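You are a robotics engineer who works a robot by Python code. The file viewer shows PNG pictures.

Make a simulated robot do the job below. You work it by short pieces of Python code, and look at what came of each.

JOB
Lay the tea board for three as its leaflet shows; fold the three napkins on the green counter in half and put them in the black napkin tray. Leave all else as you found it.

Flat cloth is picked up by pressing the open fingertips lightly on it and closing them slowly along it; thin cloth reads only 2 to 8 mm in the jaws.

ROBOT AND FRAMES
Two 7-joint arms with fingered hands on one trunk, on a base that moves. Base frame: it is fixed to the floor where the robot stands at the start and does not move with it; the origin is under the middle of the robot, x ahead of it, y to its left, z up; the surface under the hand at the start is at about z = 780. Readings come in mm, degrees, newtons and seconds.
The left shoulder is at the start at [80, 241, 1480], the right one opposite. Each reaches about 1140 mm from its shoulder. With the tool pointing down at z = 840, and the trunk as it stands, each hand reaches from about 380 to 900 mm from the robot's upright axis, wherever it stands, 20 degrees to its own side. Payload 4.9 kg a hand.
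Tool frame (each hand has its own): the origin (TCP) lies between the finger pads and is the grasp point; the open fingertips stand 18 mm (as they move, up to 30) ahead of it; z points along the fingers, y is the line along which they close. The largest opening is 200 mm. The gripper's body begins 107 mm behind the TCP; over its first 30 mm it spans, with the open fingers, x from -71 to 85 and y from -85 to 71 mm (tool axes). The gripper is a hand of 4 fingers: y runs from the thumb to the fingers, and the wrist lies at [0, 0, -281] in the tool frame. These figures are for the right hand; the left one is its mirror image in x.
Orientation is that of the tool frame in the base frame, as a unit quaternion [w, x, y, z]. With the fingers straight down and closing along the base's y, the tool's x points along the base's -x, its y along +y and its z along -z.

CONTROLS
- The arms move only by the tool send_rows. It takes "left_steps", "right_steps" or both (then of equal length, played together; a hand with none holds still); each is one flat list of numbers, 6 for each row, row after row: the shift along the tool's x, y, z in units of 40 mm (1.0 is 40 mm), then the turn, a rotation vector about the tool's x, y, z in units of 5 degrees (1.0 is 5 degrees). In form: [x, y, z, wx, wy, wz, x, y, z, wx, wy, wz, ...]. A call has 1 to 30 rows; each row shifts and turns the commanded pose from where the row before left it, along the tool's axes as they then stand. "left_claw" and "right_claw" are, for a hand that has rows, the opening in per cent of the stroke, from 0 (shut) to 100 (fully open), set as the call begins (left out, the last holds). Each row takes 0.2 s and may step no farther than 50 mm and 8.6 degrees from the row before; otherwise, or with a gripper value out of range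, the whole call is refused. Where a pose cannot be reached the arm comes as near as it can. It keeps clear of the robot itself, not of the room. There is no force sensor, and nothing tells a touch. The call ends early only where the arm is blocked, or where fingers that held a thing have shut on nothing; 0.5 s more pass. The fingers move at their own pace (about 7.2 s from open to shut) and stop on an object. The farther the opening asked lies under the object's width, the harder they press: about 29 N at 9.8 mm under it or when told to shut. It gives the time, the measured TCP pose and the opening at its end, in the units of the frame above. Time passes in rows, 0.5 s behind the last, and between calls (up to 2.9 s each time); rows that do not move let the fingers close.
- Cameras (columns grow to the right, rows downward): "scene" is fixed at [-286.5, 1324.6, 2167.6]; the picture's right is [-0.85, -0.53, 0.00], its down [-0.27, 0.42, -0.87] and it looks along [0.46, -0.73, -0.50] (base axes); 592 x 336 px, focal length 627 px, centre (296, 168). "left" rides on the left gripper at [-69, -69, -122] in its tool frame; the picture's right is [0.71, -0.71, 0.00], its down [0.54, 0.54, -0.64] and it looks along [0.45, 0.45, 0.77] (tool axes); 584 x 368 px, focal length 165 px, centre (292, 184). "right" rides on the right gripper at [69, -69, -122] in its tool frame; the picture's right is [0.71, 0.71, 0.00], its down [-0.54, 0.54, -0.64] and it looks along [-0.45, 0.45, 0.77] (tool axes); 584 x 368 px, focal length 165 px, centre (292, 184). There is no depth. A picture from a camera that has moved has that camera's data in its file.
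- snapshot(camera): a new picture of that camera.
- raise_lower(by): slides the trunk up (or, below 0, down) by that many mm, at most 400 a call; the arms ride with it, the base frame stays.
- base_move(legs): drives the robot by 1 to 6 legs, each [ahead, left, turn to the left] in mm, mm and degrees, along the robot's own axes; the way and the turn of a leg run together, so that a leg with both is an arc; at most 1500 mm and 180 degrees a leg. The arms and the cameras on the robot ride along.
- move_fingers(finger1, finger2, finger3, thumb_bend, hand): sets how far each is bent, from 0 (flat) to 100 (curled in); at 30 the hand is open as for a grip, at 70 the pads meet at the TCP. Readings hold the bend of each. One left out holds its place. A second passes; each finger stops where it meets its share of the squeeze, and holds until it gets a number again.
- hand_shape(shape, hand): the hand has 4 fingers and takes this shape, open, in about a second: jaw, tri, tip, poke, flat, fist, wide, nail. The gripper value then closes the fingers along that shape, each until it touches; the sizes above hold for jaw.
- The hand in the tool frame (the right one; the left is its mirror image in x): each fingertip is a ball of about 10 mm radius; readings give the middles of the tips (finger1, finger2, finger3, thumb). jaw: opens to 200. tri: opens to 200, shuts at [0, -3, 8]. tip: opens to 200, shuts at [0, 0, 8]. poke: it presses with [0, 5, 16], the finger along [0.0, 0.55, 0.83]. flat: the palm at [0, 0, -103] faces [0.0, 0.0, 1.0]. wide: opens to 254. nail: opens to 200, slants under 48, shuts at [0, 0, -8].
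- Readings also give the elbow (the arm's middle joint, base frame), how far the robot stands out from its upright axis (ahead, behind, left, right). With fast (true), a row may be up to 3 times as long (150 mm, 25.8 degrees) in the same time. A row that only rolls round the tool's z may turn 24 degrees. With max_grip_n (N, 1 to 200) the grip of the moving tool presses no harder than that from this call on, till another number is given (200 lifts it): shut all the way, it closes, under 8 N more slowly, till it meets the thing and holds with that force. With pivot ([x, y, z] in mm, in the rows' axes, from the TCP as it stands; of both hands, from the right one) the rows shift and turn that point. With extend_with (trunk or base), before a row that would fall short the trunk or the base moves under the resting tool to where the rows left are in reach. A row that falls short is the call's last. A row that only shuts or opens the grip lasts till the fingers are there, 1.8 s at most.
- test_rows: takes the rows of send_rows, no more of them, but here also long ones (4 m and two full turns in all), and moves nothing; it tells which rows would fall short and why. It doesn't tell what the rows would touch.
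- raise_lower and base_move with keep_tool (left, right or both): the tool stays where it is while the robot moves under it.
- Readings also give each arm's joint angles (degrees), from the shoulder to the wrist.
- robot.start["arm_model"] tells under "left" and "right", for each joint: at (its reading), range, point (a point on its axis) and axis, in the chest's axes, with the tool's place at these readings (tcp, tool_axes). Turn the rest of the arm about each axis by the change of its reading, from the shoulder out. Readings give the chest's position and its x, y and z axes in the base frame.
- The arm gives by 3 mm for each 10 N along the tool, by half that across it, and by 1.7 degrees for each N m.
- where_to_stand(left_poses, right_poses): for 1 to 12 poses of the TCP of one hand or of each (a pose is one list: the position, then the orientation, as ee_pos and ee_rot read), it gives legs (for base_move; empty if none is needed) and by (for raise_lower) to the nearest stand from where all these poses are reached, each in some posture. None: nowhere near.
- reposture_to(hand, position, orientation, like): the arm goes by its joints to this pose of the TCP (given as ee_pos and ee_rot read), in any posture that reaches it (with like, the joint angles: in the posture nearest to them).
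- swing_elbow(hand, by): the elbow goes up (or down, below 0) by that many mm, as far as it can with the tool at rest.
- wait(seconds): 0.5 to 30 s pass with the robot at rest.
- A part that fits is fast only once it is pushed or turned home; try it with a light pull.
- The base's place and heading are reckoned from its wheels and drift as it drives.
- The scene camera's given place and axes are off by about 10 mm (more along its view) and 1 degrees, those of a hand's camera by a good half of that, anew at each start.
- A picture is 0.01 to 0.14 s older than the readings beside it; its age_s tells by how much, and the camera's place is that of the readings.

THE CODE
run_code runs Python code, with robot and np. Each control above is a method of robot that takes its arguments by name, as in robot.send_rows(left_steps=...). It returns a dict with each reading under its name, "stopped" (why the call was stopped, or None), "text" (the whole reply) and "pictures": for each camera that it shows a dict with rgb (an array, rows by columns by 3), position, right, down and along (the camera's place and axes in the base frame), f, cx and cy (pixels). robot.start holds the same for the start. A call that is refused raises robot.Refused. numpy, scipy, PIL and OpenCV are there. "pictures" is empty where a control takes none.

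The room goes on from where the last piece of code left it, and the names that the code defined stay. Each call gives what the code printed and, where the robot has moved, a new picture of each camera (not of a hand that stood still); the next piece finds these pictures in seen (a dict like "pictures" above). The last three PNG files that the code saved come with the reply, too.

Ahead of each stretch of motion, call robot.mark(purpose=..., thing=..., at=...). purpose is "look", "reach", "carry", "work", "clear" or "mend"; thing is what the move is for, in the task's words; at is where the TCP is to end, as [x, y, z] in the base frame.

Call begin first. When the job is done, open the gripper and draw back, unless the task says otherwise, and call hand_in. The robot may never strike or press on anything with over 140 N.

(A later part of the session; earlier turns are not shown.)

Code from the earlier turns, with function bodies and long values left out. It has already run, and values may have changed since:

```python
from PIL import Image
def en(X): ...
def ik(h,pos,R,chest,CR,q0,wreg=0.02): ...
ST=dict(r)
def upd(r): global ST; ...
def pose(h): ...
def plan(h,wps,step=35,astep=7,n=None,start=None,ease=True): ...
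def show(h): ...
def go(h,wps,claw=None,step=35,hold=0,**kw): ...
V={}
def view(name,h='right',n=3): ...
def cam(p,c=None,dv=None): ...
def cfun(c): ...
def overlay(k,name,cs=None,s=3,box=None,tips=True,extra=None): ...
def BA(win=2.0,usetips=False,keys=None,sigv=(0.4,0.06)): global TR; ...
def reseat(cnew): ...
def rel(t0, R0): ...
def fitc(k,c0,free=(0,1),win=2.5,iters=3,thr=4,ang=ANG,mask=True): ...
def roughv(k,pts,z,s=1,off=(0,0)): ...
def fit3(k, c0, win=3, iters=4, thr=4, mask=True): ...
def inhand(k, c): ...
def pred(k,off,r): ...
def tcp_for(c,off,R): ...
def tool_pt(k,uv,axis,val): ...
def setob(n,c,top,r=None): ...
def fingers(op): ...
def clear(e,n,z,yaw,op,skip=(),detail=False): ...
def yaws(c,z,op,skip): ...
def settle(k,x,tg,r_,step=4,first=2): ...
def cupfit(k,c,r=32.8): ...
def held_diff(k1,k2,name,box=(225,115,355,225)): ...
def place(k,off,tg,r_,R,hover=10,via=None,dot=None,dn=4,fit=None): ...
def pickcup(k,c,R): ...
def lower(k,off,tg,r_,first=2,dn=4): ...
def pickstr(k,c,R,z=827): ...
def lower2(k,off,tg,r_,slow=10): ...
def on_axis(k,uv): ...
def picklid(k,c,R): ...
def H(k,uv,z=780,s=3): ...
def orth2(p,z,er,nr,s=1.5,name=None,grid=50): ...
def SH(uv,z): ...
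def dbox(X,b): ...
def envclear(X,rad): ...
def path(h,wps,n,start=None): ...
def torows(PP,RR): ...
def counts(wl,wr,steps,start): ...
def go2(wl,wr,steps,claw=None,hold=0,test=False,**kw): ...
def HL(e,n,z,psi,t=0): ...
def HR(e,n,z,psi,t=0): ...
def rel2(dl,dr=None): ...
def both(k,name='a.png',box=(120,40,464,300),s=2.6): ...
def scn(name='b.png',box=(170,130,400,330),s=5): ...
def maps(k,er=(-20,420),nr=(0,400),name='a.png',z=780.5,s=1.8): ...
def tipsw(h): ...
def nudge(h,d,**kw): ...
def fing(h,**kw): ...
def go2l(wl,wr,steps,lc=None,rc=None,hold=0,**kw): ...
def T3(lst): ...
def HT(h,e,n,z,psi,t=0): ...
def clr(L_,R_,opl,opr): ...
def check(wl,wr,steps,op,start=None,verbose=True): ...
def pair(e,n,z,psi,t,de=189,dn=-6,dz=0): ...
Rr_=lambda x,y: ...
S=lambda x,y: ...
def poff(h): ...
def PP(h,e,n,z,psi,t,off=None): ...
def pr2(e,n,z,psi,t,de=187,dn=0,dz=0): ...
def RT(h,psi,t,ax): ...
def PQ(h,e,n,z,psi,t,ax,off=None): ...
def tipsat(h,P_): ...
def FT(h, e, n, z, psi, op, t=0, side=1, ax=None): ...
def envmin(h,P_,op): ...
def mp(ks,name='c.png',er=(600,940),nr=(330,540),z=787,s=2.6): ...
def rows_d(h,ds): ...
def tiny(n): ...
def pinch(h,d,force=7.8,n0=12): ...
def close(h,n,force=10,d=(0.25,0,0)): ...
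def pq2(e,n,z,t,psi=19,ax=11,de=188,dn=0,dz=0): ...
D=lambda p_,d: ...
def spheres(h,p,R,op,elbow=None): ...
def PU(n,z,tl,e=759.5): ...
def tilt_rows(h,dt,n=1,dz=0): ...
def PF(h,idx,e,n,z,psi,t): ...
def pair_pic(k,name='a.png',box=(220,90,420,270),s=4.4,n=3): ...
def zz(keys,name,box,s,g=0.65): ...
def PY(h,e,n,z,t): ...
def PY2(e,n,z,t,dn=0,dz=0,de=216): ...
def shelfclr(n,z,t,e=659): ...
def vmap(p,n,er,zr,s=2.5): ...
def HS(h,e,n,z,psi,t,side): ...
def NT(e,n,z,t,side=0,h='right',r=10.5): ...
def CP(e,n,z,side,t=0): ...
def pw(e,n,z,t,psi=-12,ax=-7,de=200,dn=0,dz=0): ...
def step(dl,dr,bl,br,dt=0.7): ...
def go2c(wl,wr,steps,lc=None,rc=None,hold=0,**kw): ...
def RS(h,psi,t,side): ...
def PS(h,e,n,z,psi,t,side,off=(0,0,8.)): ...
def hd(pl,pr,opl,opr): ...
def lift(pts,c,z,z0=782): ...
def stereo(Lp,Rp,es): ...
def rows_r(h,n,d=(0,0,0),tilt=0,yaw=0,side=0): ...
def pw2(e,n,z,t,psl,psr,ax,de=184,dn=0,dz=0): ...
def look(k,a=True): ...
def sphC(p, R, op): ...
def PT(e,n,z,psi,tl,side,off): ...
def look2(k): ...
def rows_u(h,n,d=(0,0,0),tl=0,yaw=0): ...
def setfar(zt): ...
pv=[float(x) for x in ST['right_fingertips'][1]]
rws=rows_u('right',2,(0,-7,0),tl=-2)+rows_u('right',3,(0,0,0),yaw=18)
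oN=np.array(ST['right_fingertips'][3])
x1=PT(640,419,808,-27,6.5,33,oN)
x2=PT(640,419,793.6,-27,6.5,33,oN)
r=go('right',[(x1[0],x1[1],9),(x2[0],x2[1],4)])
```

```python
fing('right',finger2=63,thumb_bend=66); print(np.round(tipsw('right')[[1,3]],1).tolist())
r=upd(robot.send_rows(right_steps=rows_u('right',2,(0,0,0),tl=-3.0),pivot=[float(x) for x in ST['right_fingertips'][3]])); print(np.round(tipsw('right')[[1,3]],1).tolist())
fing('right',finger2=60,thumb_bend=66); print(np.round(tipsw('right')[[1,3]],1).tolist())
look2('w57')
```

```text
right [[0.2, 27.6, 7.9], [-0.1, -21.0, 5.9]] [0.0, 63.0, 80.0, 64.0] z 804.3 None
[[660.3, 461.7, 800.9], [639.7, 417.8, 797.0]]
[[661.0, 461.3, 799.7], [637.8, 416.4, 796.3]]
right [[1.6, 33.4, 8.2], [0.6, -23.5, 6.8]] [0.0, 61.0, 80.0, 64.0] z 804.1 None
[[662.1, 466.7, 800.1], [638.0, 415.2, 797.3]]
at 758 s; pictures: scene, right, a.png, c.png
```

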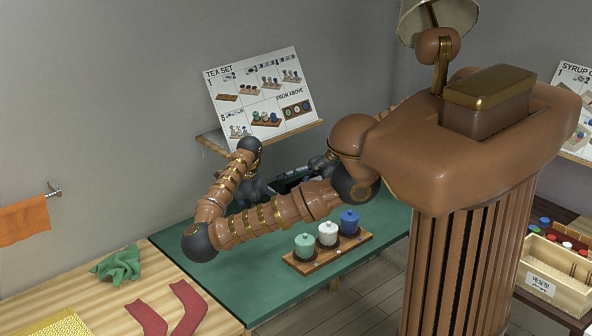

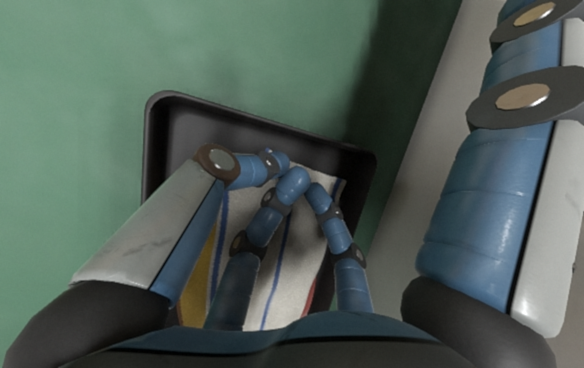

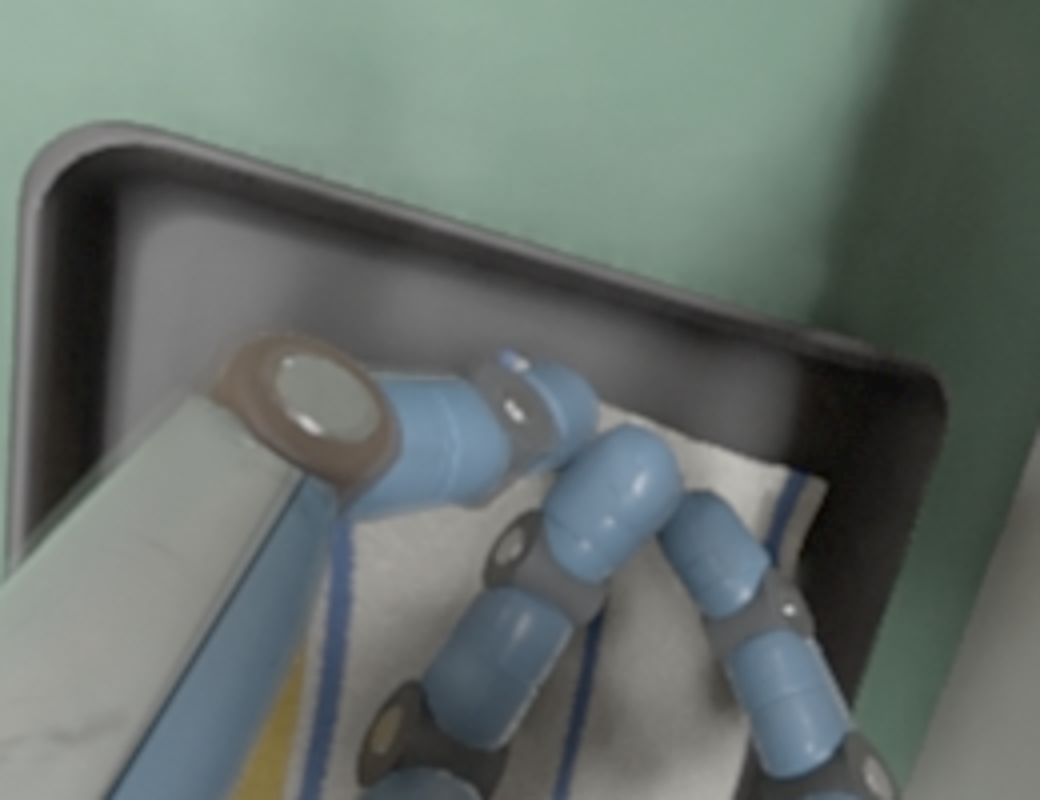

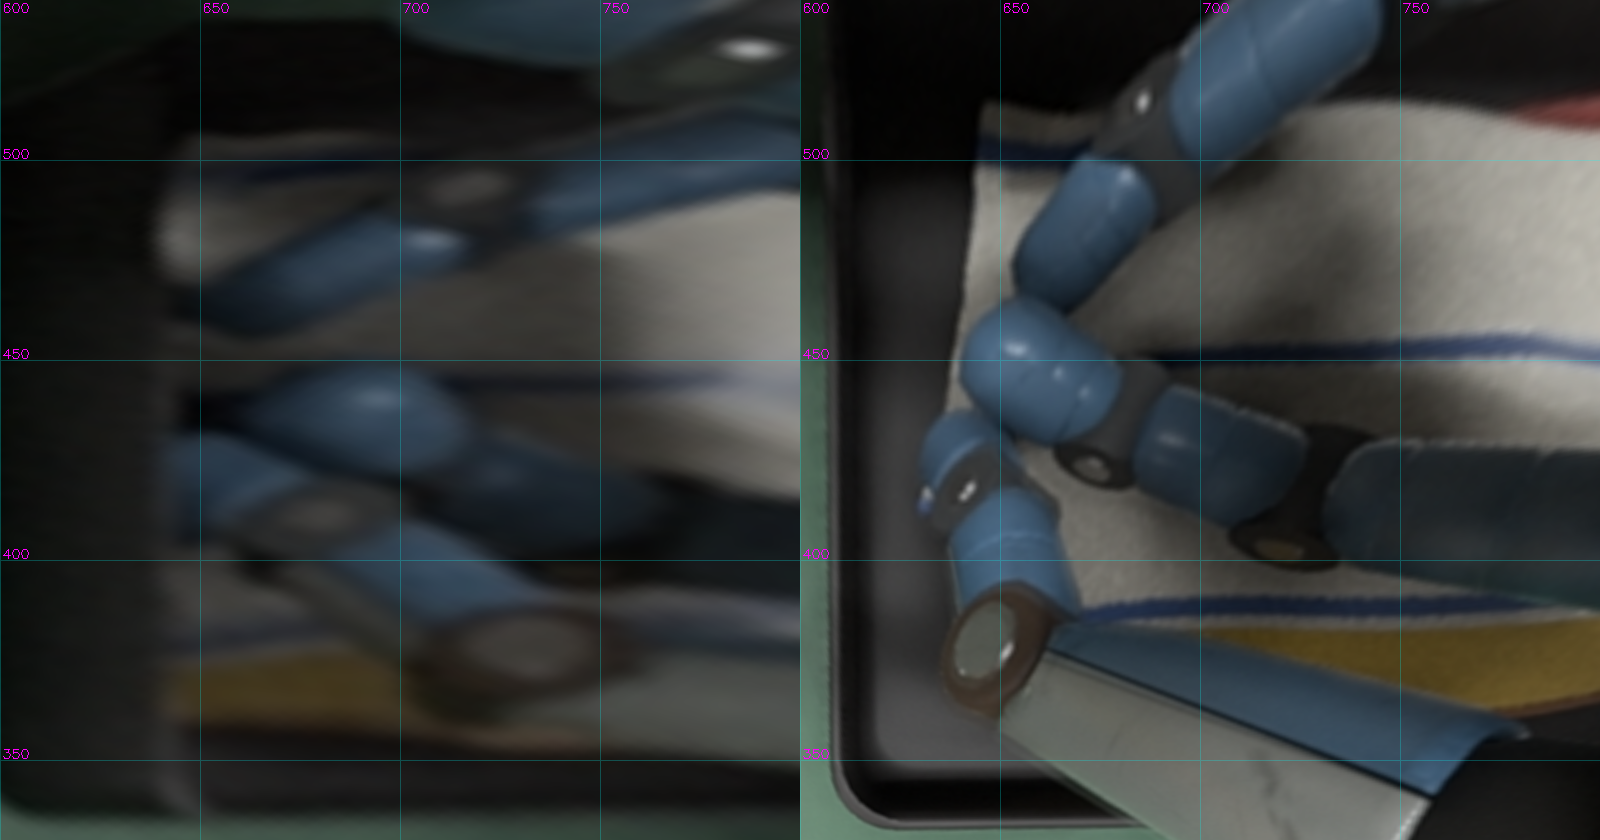

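```python
fing('right',thumb_bend=63); print(np.round(tipsw('right')[[1,3]],1).tolist())
fing('right',thumb_bend=60); print(np.round(tipsw('right')[[1,3]],1).tolist())
look2('w58')
```

```text
right [[-0.1, 34.1, 7.5], [0.3, -23.7, 8.9]] [0.0, 60.0, 80.0, 65.0] z 805.4 None
[[663.9, 465.0, 801.0], [637.1, 414.0, 796.8]]
right [[-0.1, 34.1, 7.5], [-0.9, -35.3, 11.8]] [0.0, 60.0, 80.0, 62.0] z 807.2 None
[[663.1, 463.9, 802.4], [630.7, 402.8, 795.2]]
at 760 s; pictures: scene, right, a.png, c.png
```

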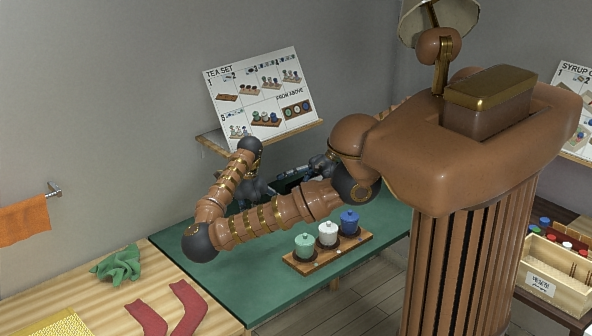

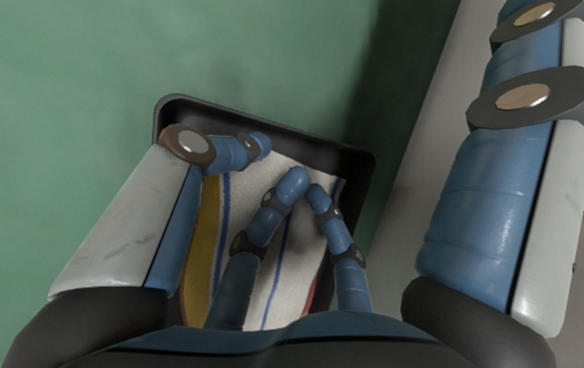

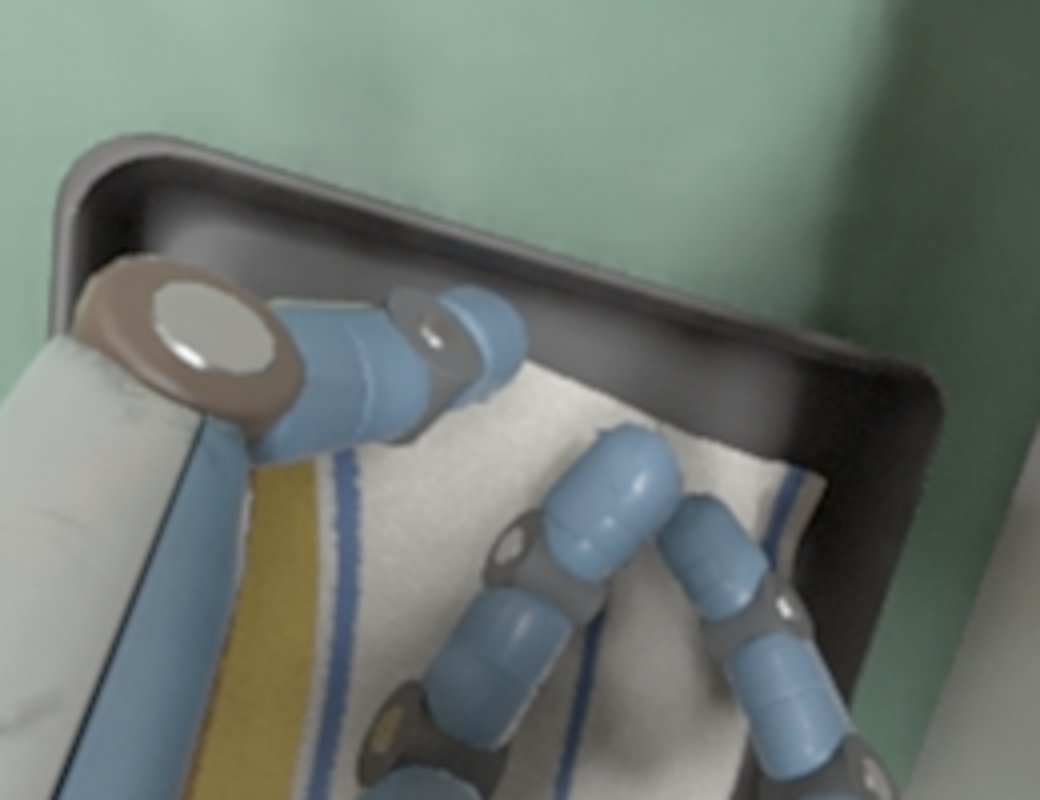

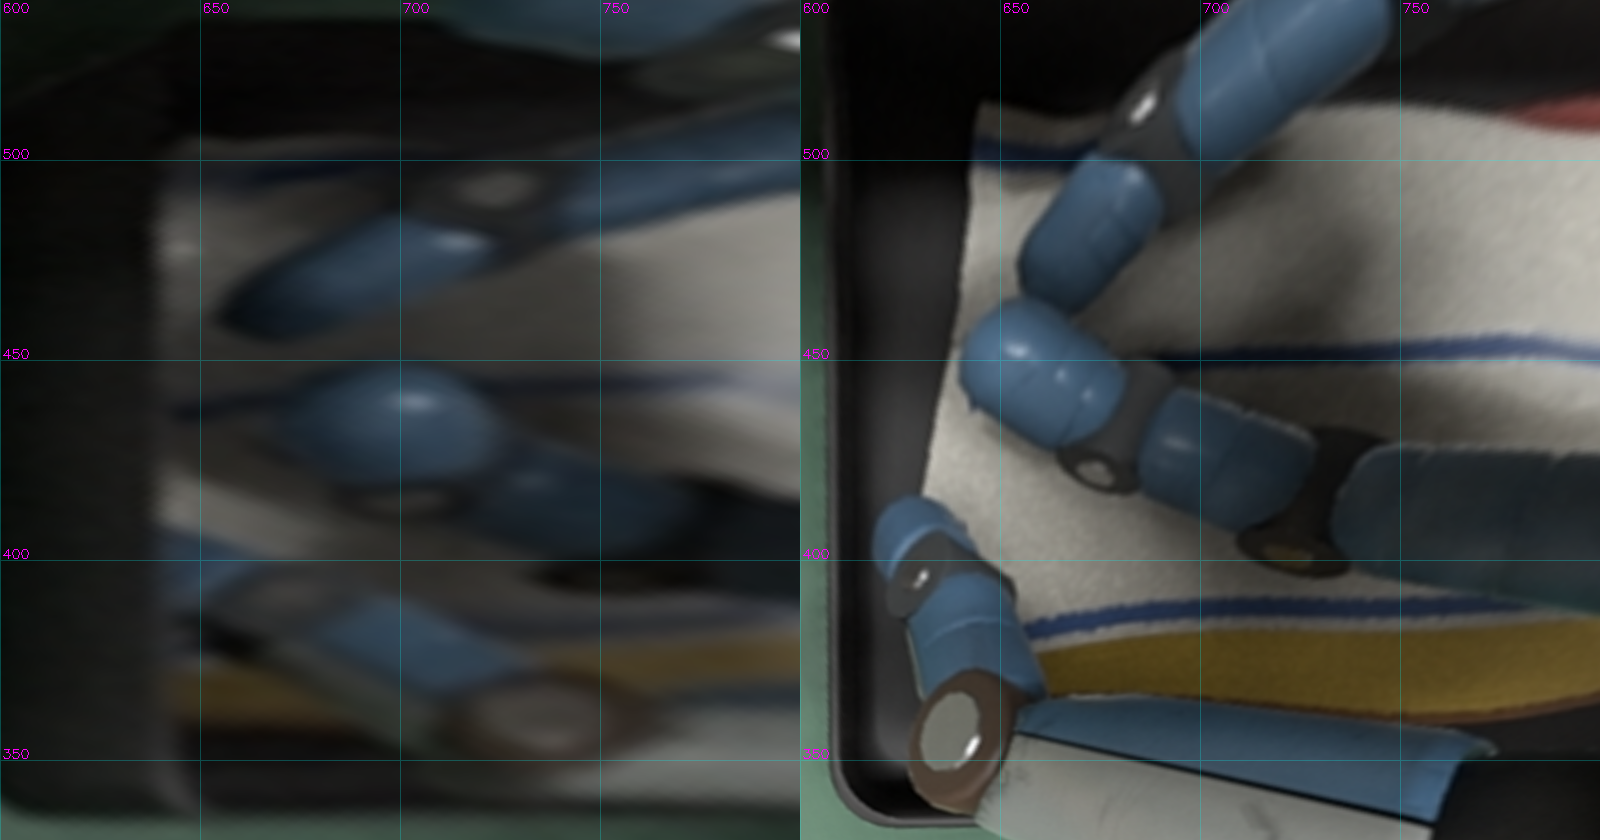

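```python
oN=np.array([0,-12,8.])
for psi in(0,10,20):
    x=PT(660,373,797,psi,3.4,33,oN); X,rad=sphC(*x,[4,4]); d=envclear(X,rad)
    q,err,el=ik('right',x[0],x[1],np.array(ST['chest position']),np.array(ST['chest axes']).T,np.array(ST['right_joint angles']))
    d2=envclear(*spheres('right',x[0],x[1],4,el))
    print(psi,{k_:round(float(v)) for k_,v in d.items() if v<25},round(d2['shelf']),np.round(en(x[0]+x[1]@[0,12,8]),1),np.round(q),round(err,1),hd(pose('left'),x,16,4)[0])
view('w58R',n=8)
Image.fromarray(orth2(cam(V['w58R']),789,(610,810),(335,525),7)).save('b.png')
```

```text
0 {'trN': -5} 56 [660.  397.  798.4] [  53.   74. -112.   80.  111.  -50.   13.] 0.0 214.1
10 {'trN': -3, 'trL': 23} 46 [655.8 396.6 798.4] [  50.   73. -110.   74.  114.  -57.    1.] 0.0 204.2
20 {'trN': -1, 'trL': 22} 39 [651.8 395.5 798.4] [  46.   73. -108.   68.  116.  -65.   -9.] 0.0 198.5
at 760 s; pictures: b.png
```

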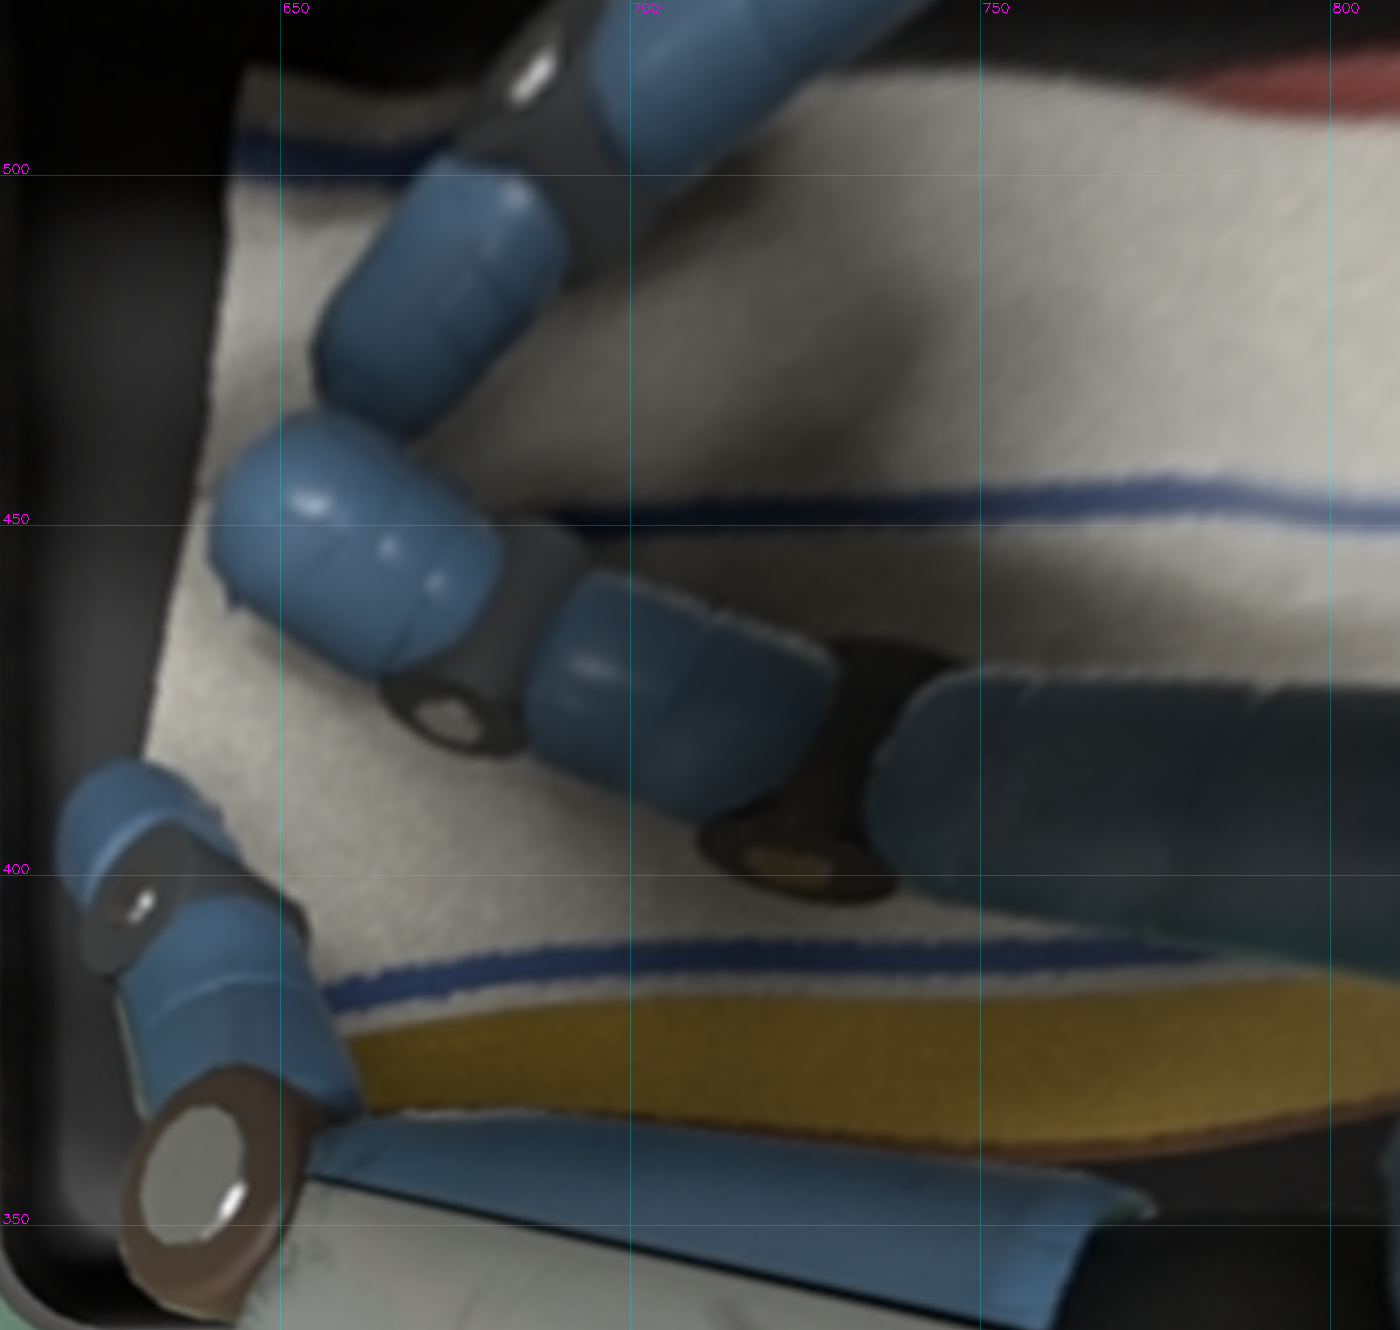

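```python
r=upd(robot.send_rows(right_steps=rows_d('right',[(1,0,7),(4,2,10)])))
r=upd(robot.move_fingers(hand='right',finger2=69,thumb_bend=69,finger3=87))
oN=np.array([0,-12,8.]); x1=PT(671,374,811,24,3.4,33,oN)
rows=plan('right',[(x1[0],x1[1],10)],35); t=robot.test_rows(right_steps=rows)['text']; print(len(rows)//6,t[:30])
Ts=path('right',[(x1[0],x1[1])],[8])
print([{k_:round(float(v)) for k_,v in envclear(*sphC(p_,R_,10)).items() if v<15} for p_,R_ in zip(*Ts)])
if t.startswith('every'):
    robot.mark(purpose='mend',thing='white napkin',at=[float(v) for v in x1[0]])
    r=go('right',[(x1[0],x1[1],10)]); print(ST['right_fingertips'],np.round(tipsw('right'),1).tolist())
    look2('w59')
```

```text
8 every row is in reach
right fi
[{}, {}, {}, {}, {}, {}, {}, {'trN': 12}, {'trN': 10}]
right t 764.6 enz [669.4 386.7 817.8] yaw -63.9 zaxis [-0.516, -0.175, -0.838] open 133.4 q [46.4, 73.7, -106.8, 68.9, 115.5, -67.8, -11.5] stopped None
[[146.4, 0.0, -12.4], [-0.3, 12.7, 9.2], [19.1, 0.2, -25.8], [0.4, -11.1, 7.8]] [[565.3, 334.8, 907.6], [659.8, 396.8, 810.7], [668.3, 384.3, 849.8], [669.6, 375.0, 810.8]]
at 765 s; pictures: scene, right, a.png, c.png
```

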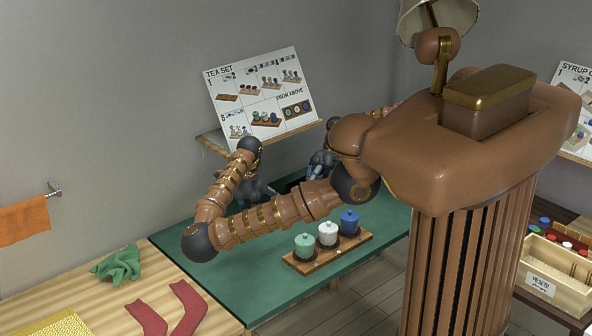

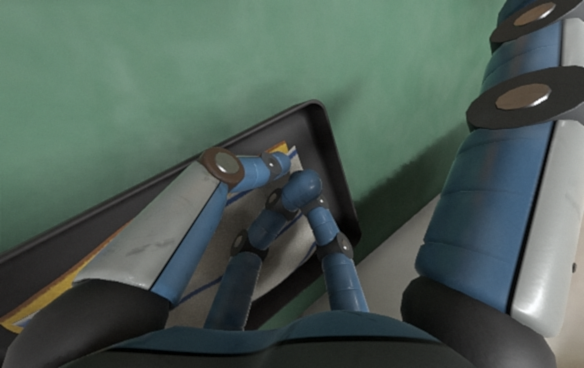

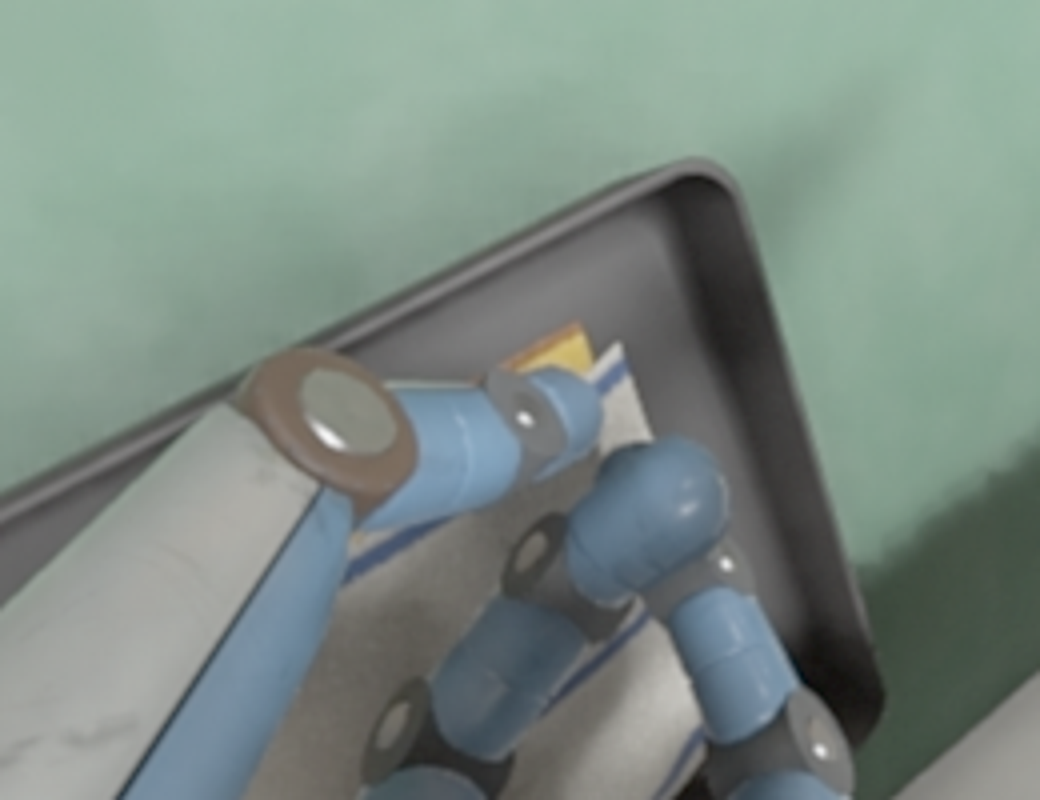

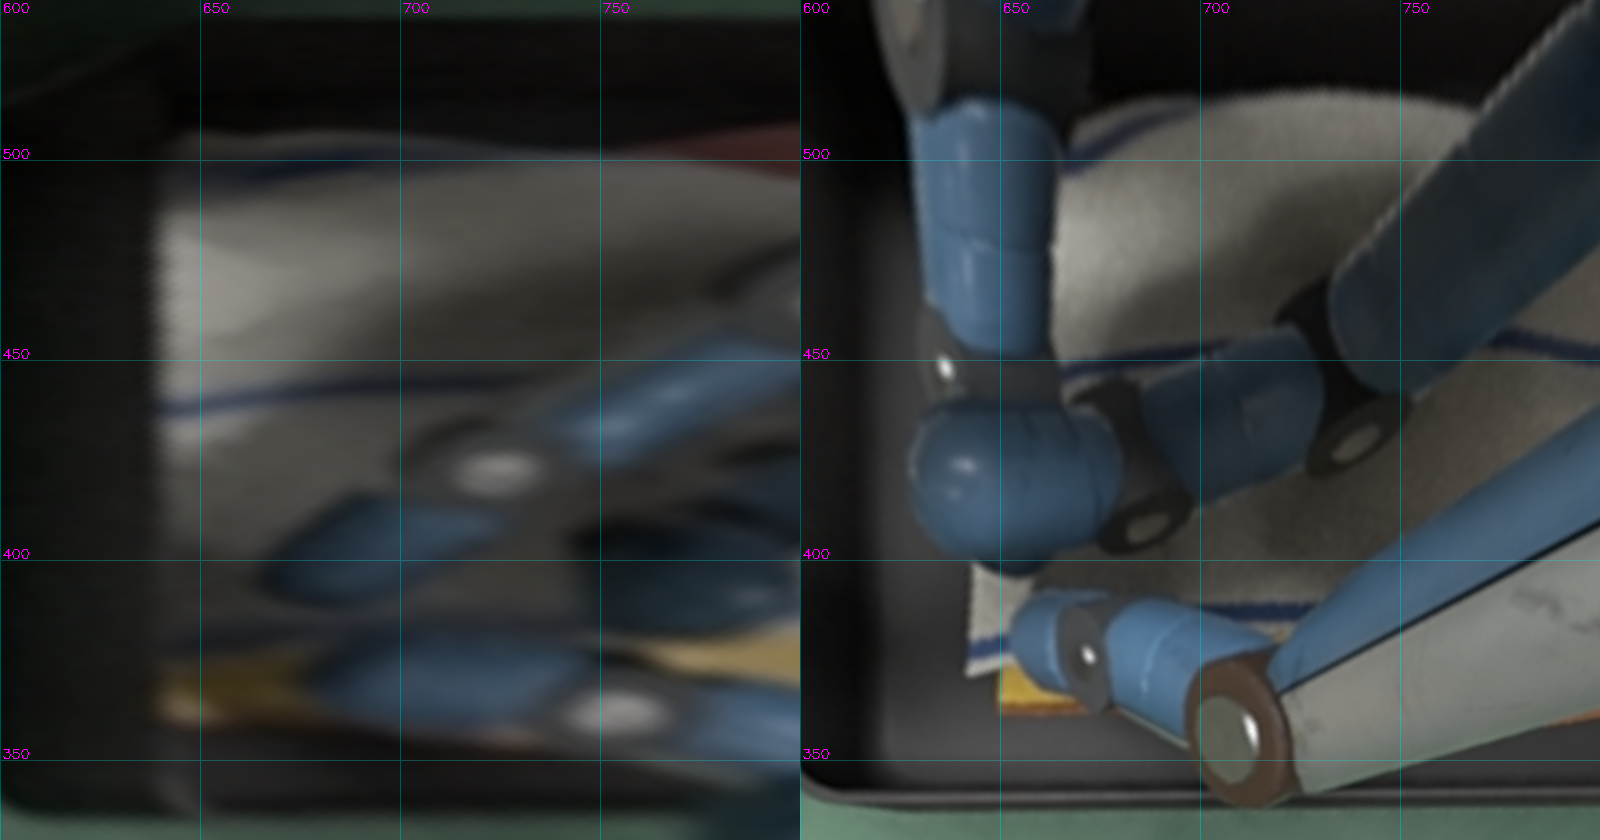

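```python
show('right'); print(tipsw('right'))
look('s200')
```

```text
right t 764.6 enz [669.4 386.7 817.8] yaw -63.9 zaxis [-0.516, -0.175, -0.838] open 133.4 q [46.4, 73.7, -106.8, 68.9, 115.5, -67.8, -11.5] stopped None
[[565.3 334.8 907.6]
 [659.8 396.8 810.7]
 [668.3 384.3 849.8]
 [669.6 375.  810.8]]
at 765 s; pictures: a.png, c.png
```

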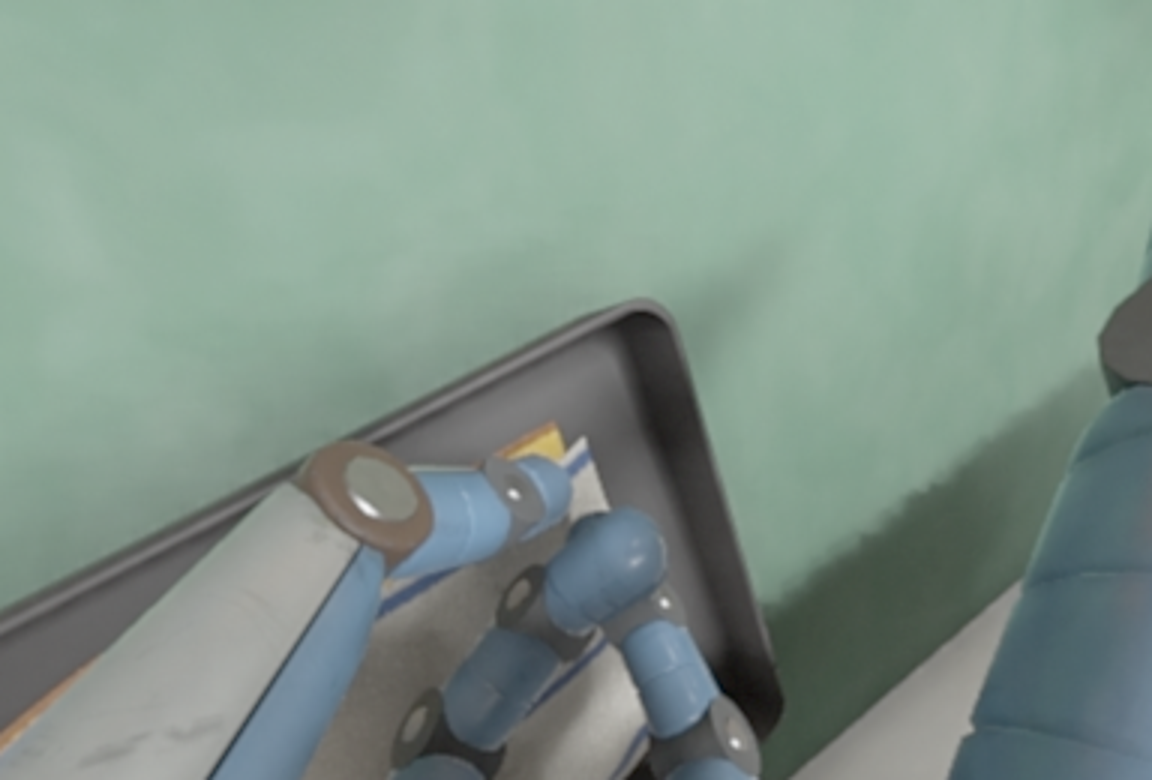

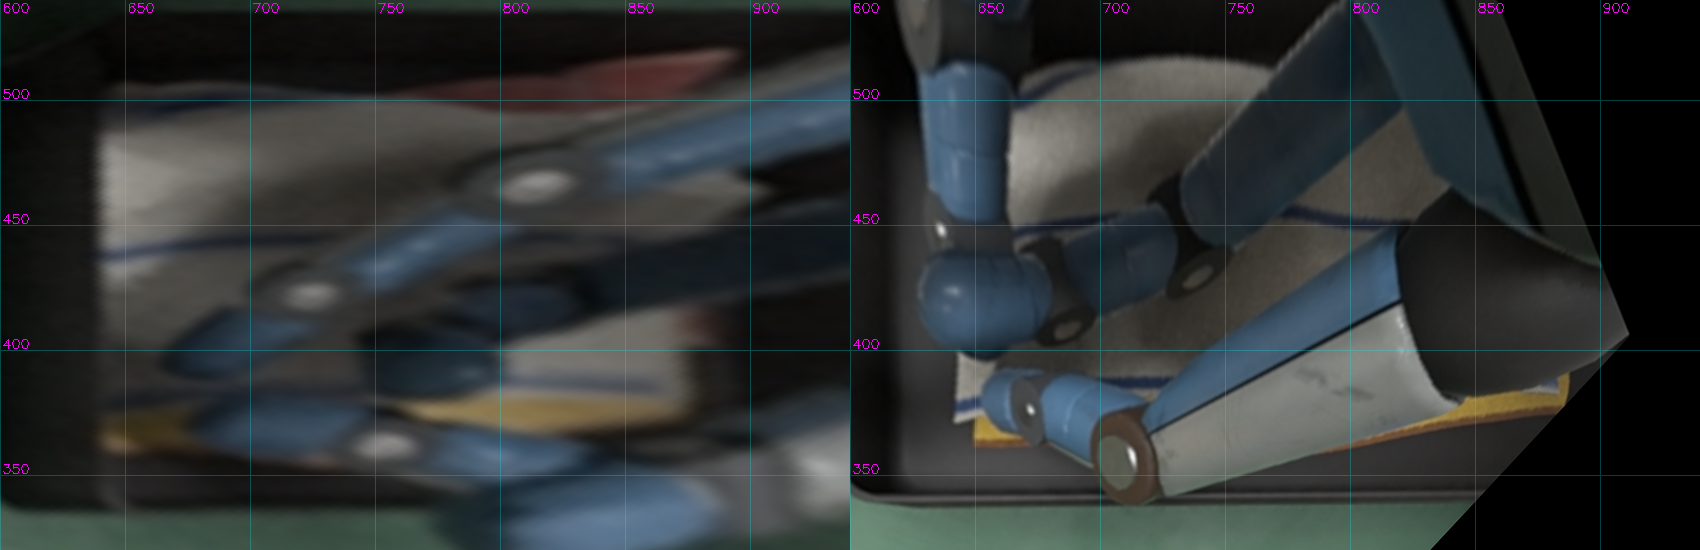

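```python
oT_=np.array(ST['right_fingertips'][3]); oF_=np.array(ST['right_fingertips'][1])
p0,R0=pose('right')
print('now',{k:round(float(v),1) for k,v in envclear(*sphC(p0,R0,4)).items() if v<30})
for psi in (24,30,36):
  for tl in (3,6):
    for nn_ in (371,373):
        p,R=PT(669.6,nn_,796,psi,tl,33,oT_)
        print(psi,tl,nn_,'far',en(p+R@oF_),{k:round(float(v),1) for k,v in envclear(*sphC(p,R,4)).items() if v<15})
look2('s201')
```

```text
now {'trN': 11.2}
24 3 371 far [659.7 392.7 795.7] {'trN': -2.1}
24 3 373 far [659.7 394.7 795.7] {'trN': -0.5}
24 6 371 far [659.7 392.7 796.9] {'trN': -3.7}
24 6 373 far [659.7 394.7 796.9] {'trN': -2.0}
30 3 371 far [657.5 391.6 795.7] {'trN': 0.0}
30 3 373 far [657.5 393.6 795.7] {'trN': 1.8}
30 6 371 far [657.5 391.6 796.9] {'trN': -1.4}
30 6 373 far [657.5 393.6 796.9] {'trN': 0.3}
36 3 371 far [655.4 390.2 795.7] {'trN': 2.5}
36 3 373 far [655.4 392.2 795.7] {'trN': 4.3}
36 6 371 far [655.4 390.2 796.9] {'trN': 1.2}
36 6 373 far [655.4 392.2 796.9] {'trN': 2.9}
at 765 s; pictures: a.png, c.png
```

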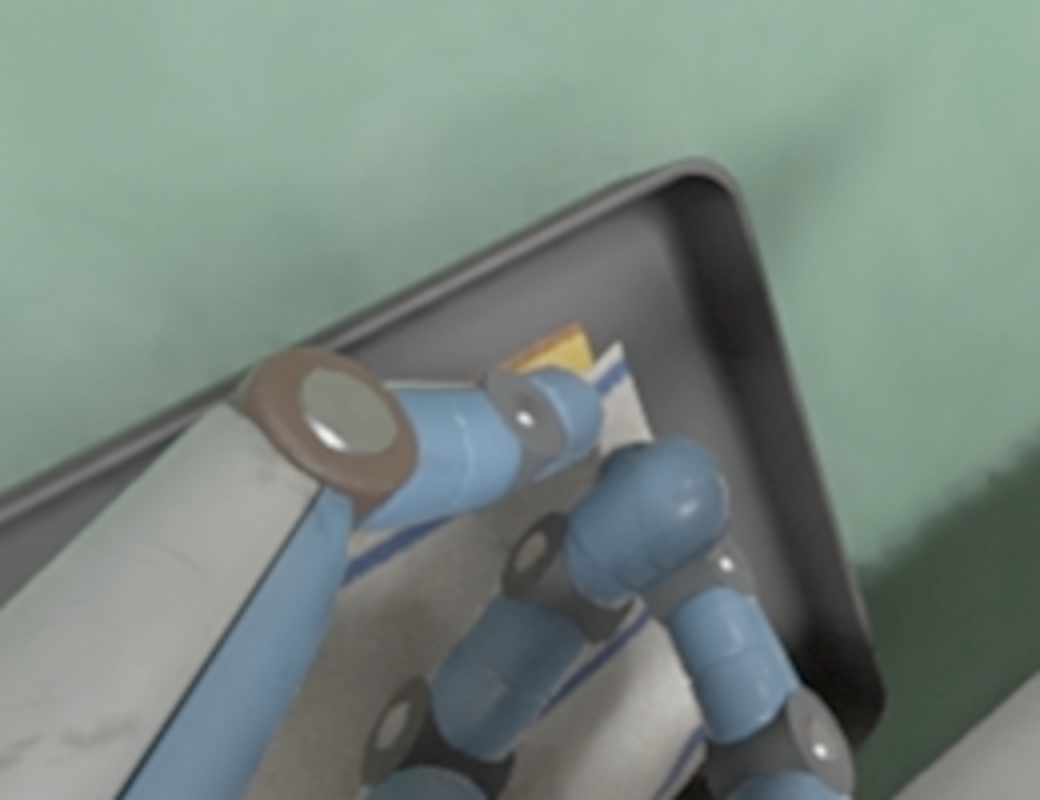

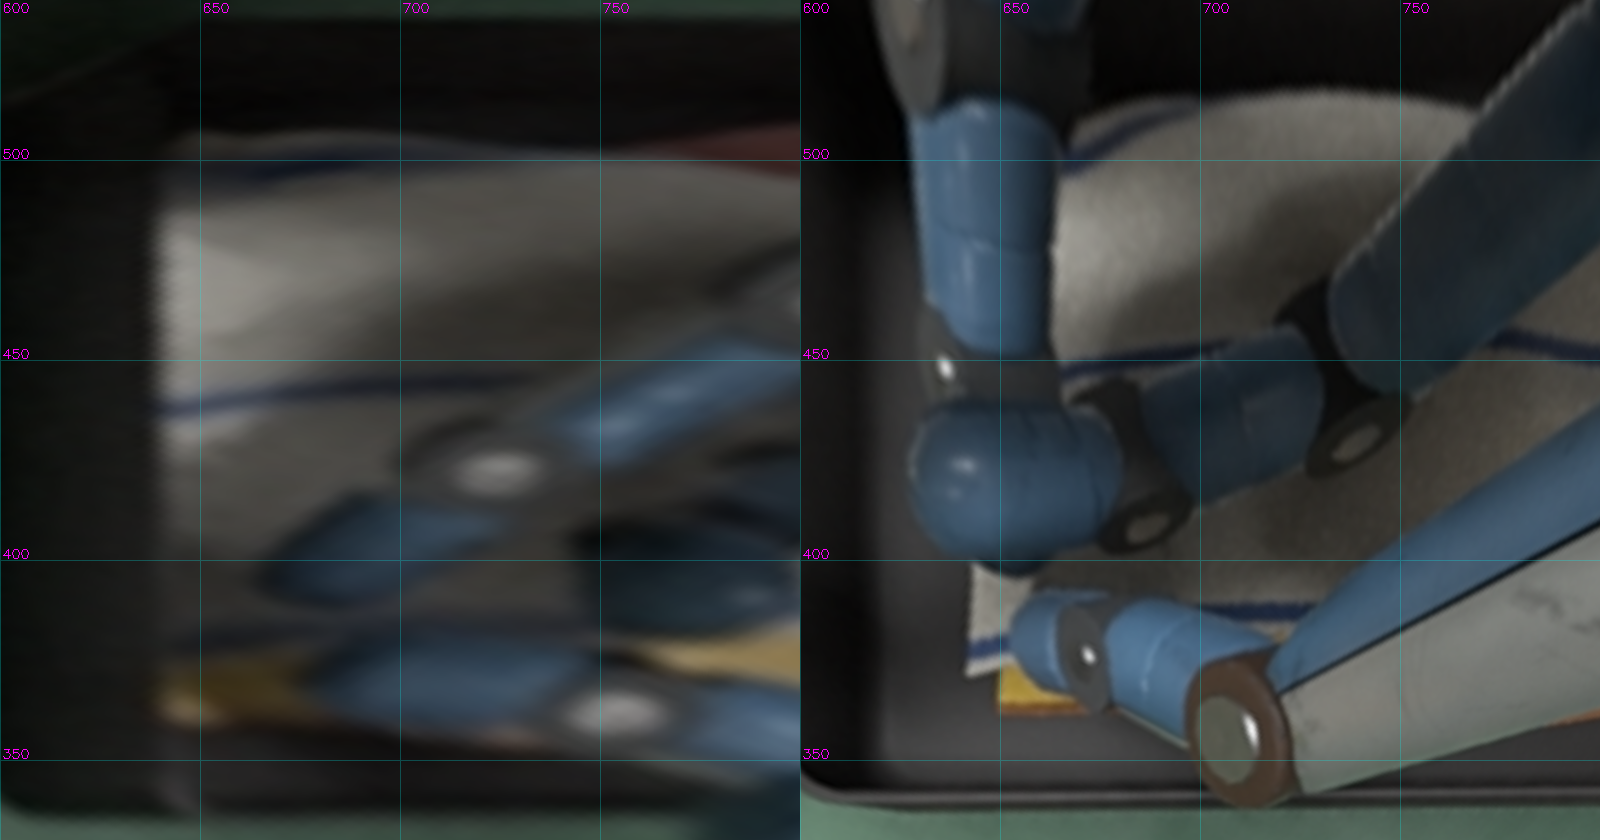

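```python
p1,R1=PT(676,372.5,803,29,5.5,33,oT_); p2,R2=PT(676,372.5,795.8,29,5.5,33,oT_)
print('far',en(p2+R2@oF_),{k:round(float(v),1) for k,v in envclear(*sphC(p2,R2,4)).items() if v<15})
robot.mark(purpose='mend',thing='white napkin',at=[float(x) for x in p2])
go('right',[(p1,R1,6),(p2,R2,3)])
print(tipsw('right'),ST['right_bend'])
look2('s202')
```

```text
far [664.3 393.3 796.5] {'trN': -0.3}
right t 766.1 enz [675.3 383.4 804.4] yaw -57.7 zaxis [-0.514, -0.193, -0.836] open 133.0 q [45.9, 72.5, -107.0, 66.4, 115.6, -68.8, -18.7] stopped None
[[577.7 320.  894. ]
 [664.7 392.8 797.7]
 [674.9 380.  836.3]
 [676.3 372.  797.1]] [0.0, 69.0, 87.0, 69.0]
at 766 s; pictures: scene, right, a.png, c.png
```

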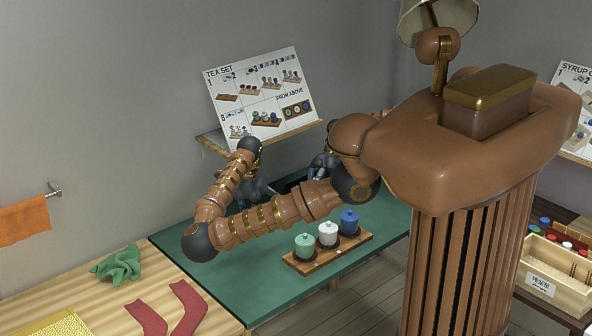

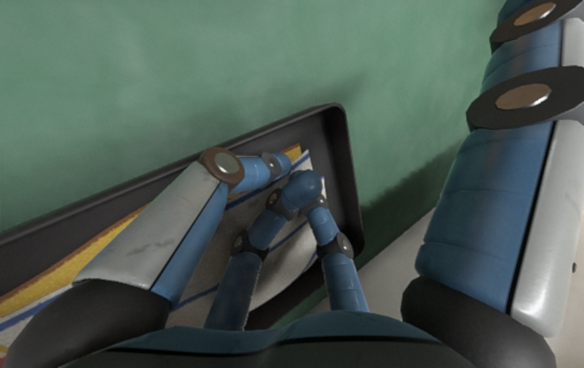

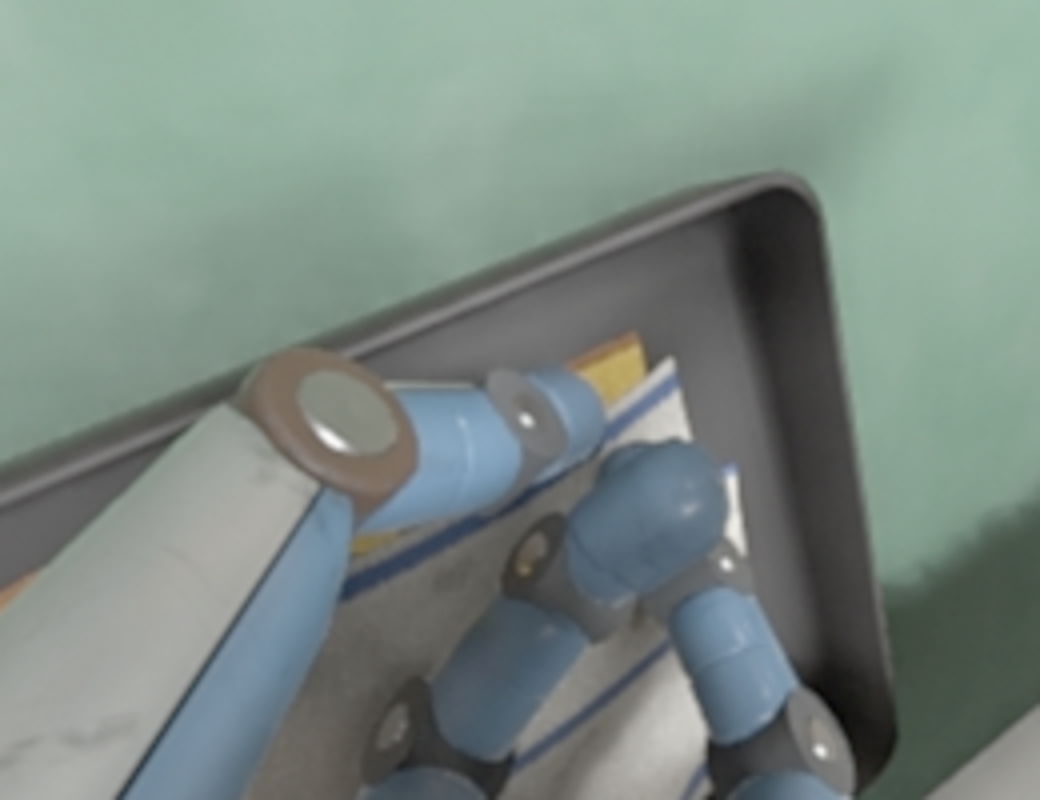

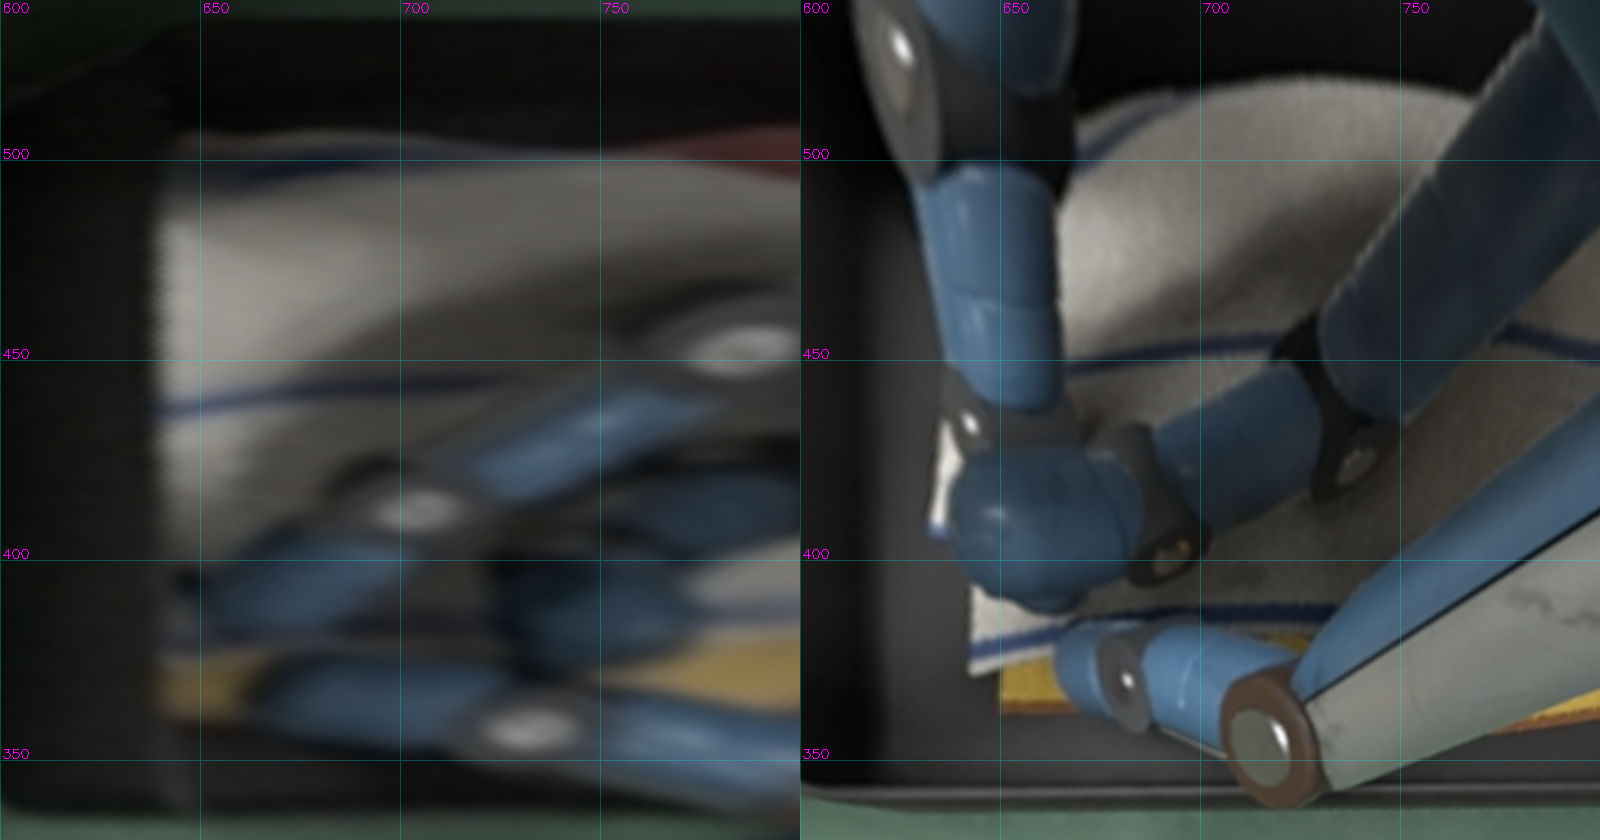

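```python
fing('right',finger2=66)
print(tipsw('right'),ST['right_bend'])
look2('s203')
```

```text
right [[-0.5, 18.8, 8.1], [-0.1, -10.7, 9.4]] [0.0, 66.0, 87.0, 70.0] z 804.9 None
[[578.4 319.7 894.6]
 [663.1 398.2 799.7]
 [675.6 379.7 836.8]
 [676.3 372.1 796. ]] [0.0, 66.0, 87.0, 70.0]
at 767 s; pictures: scene, a.png, c.png
```

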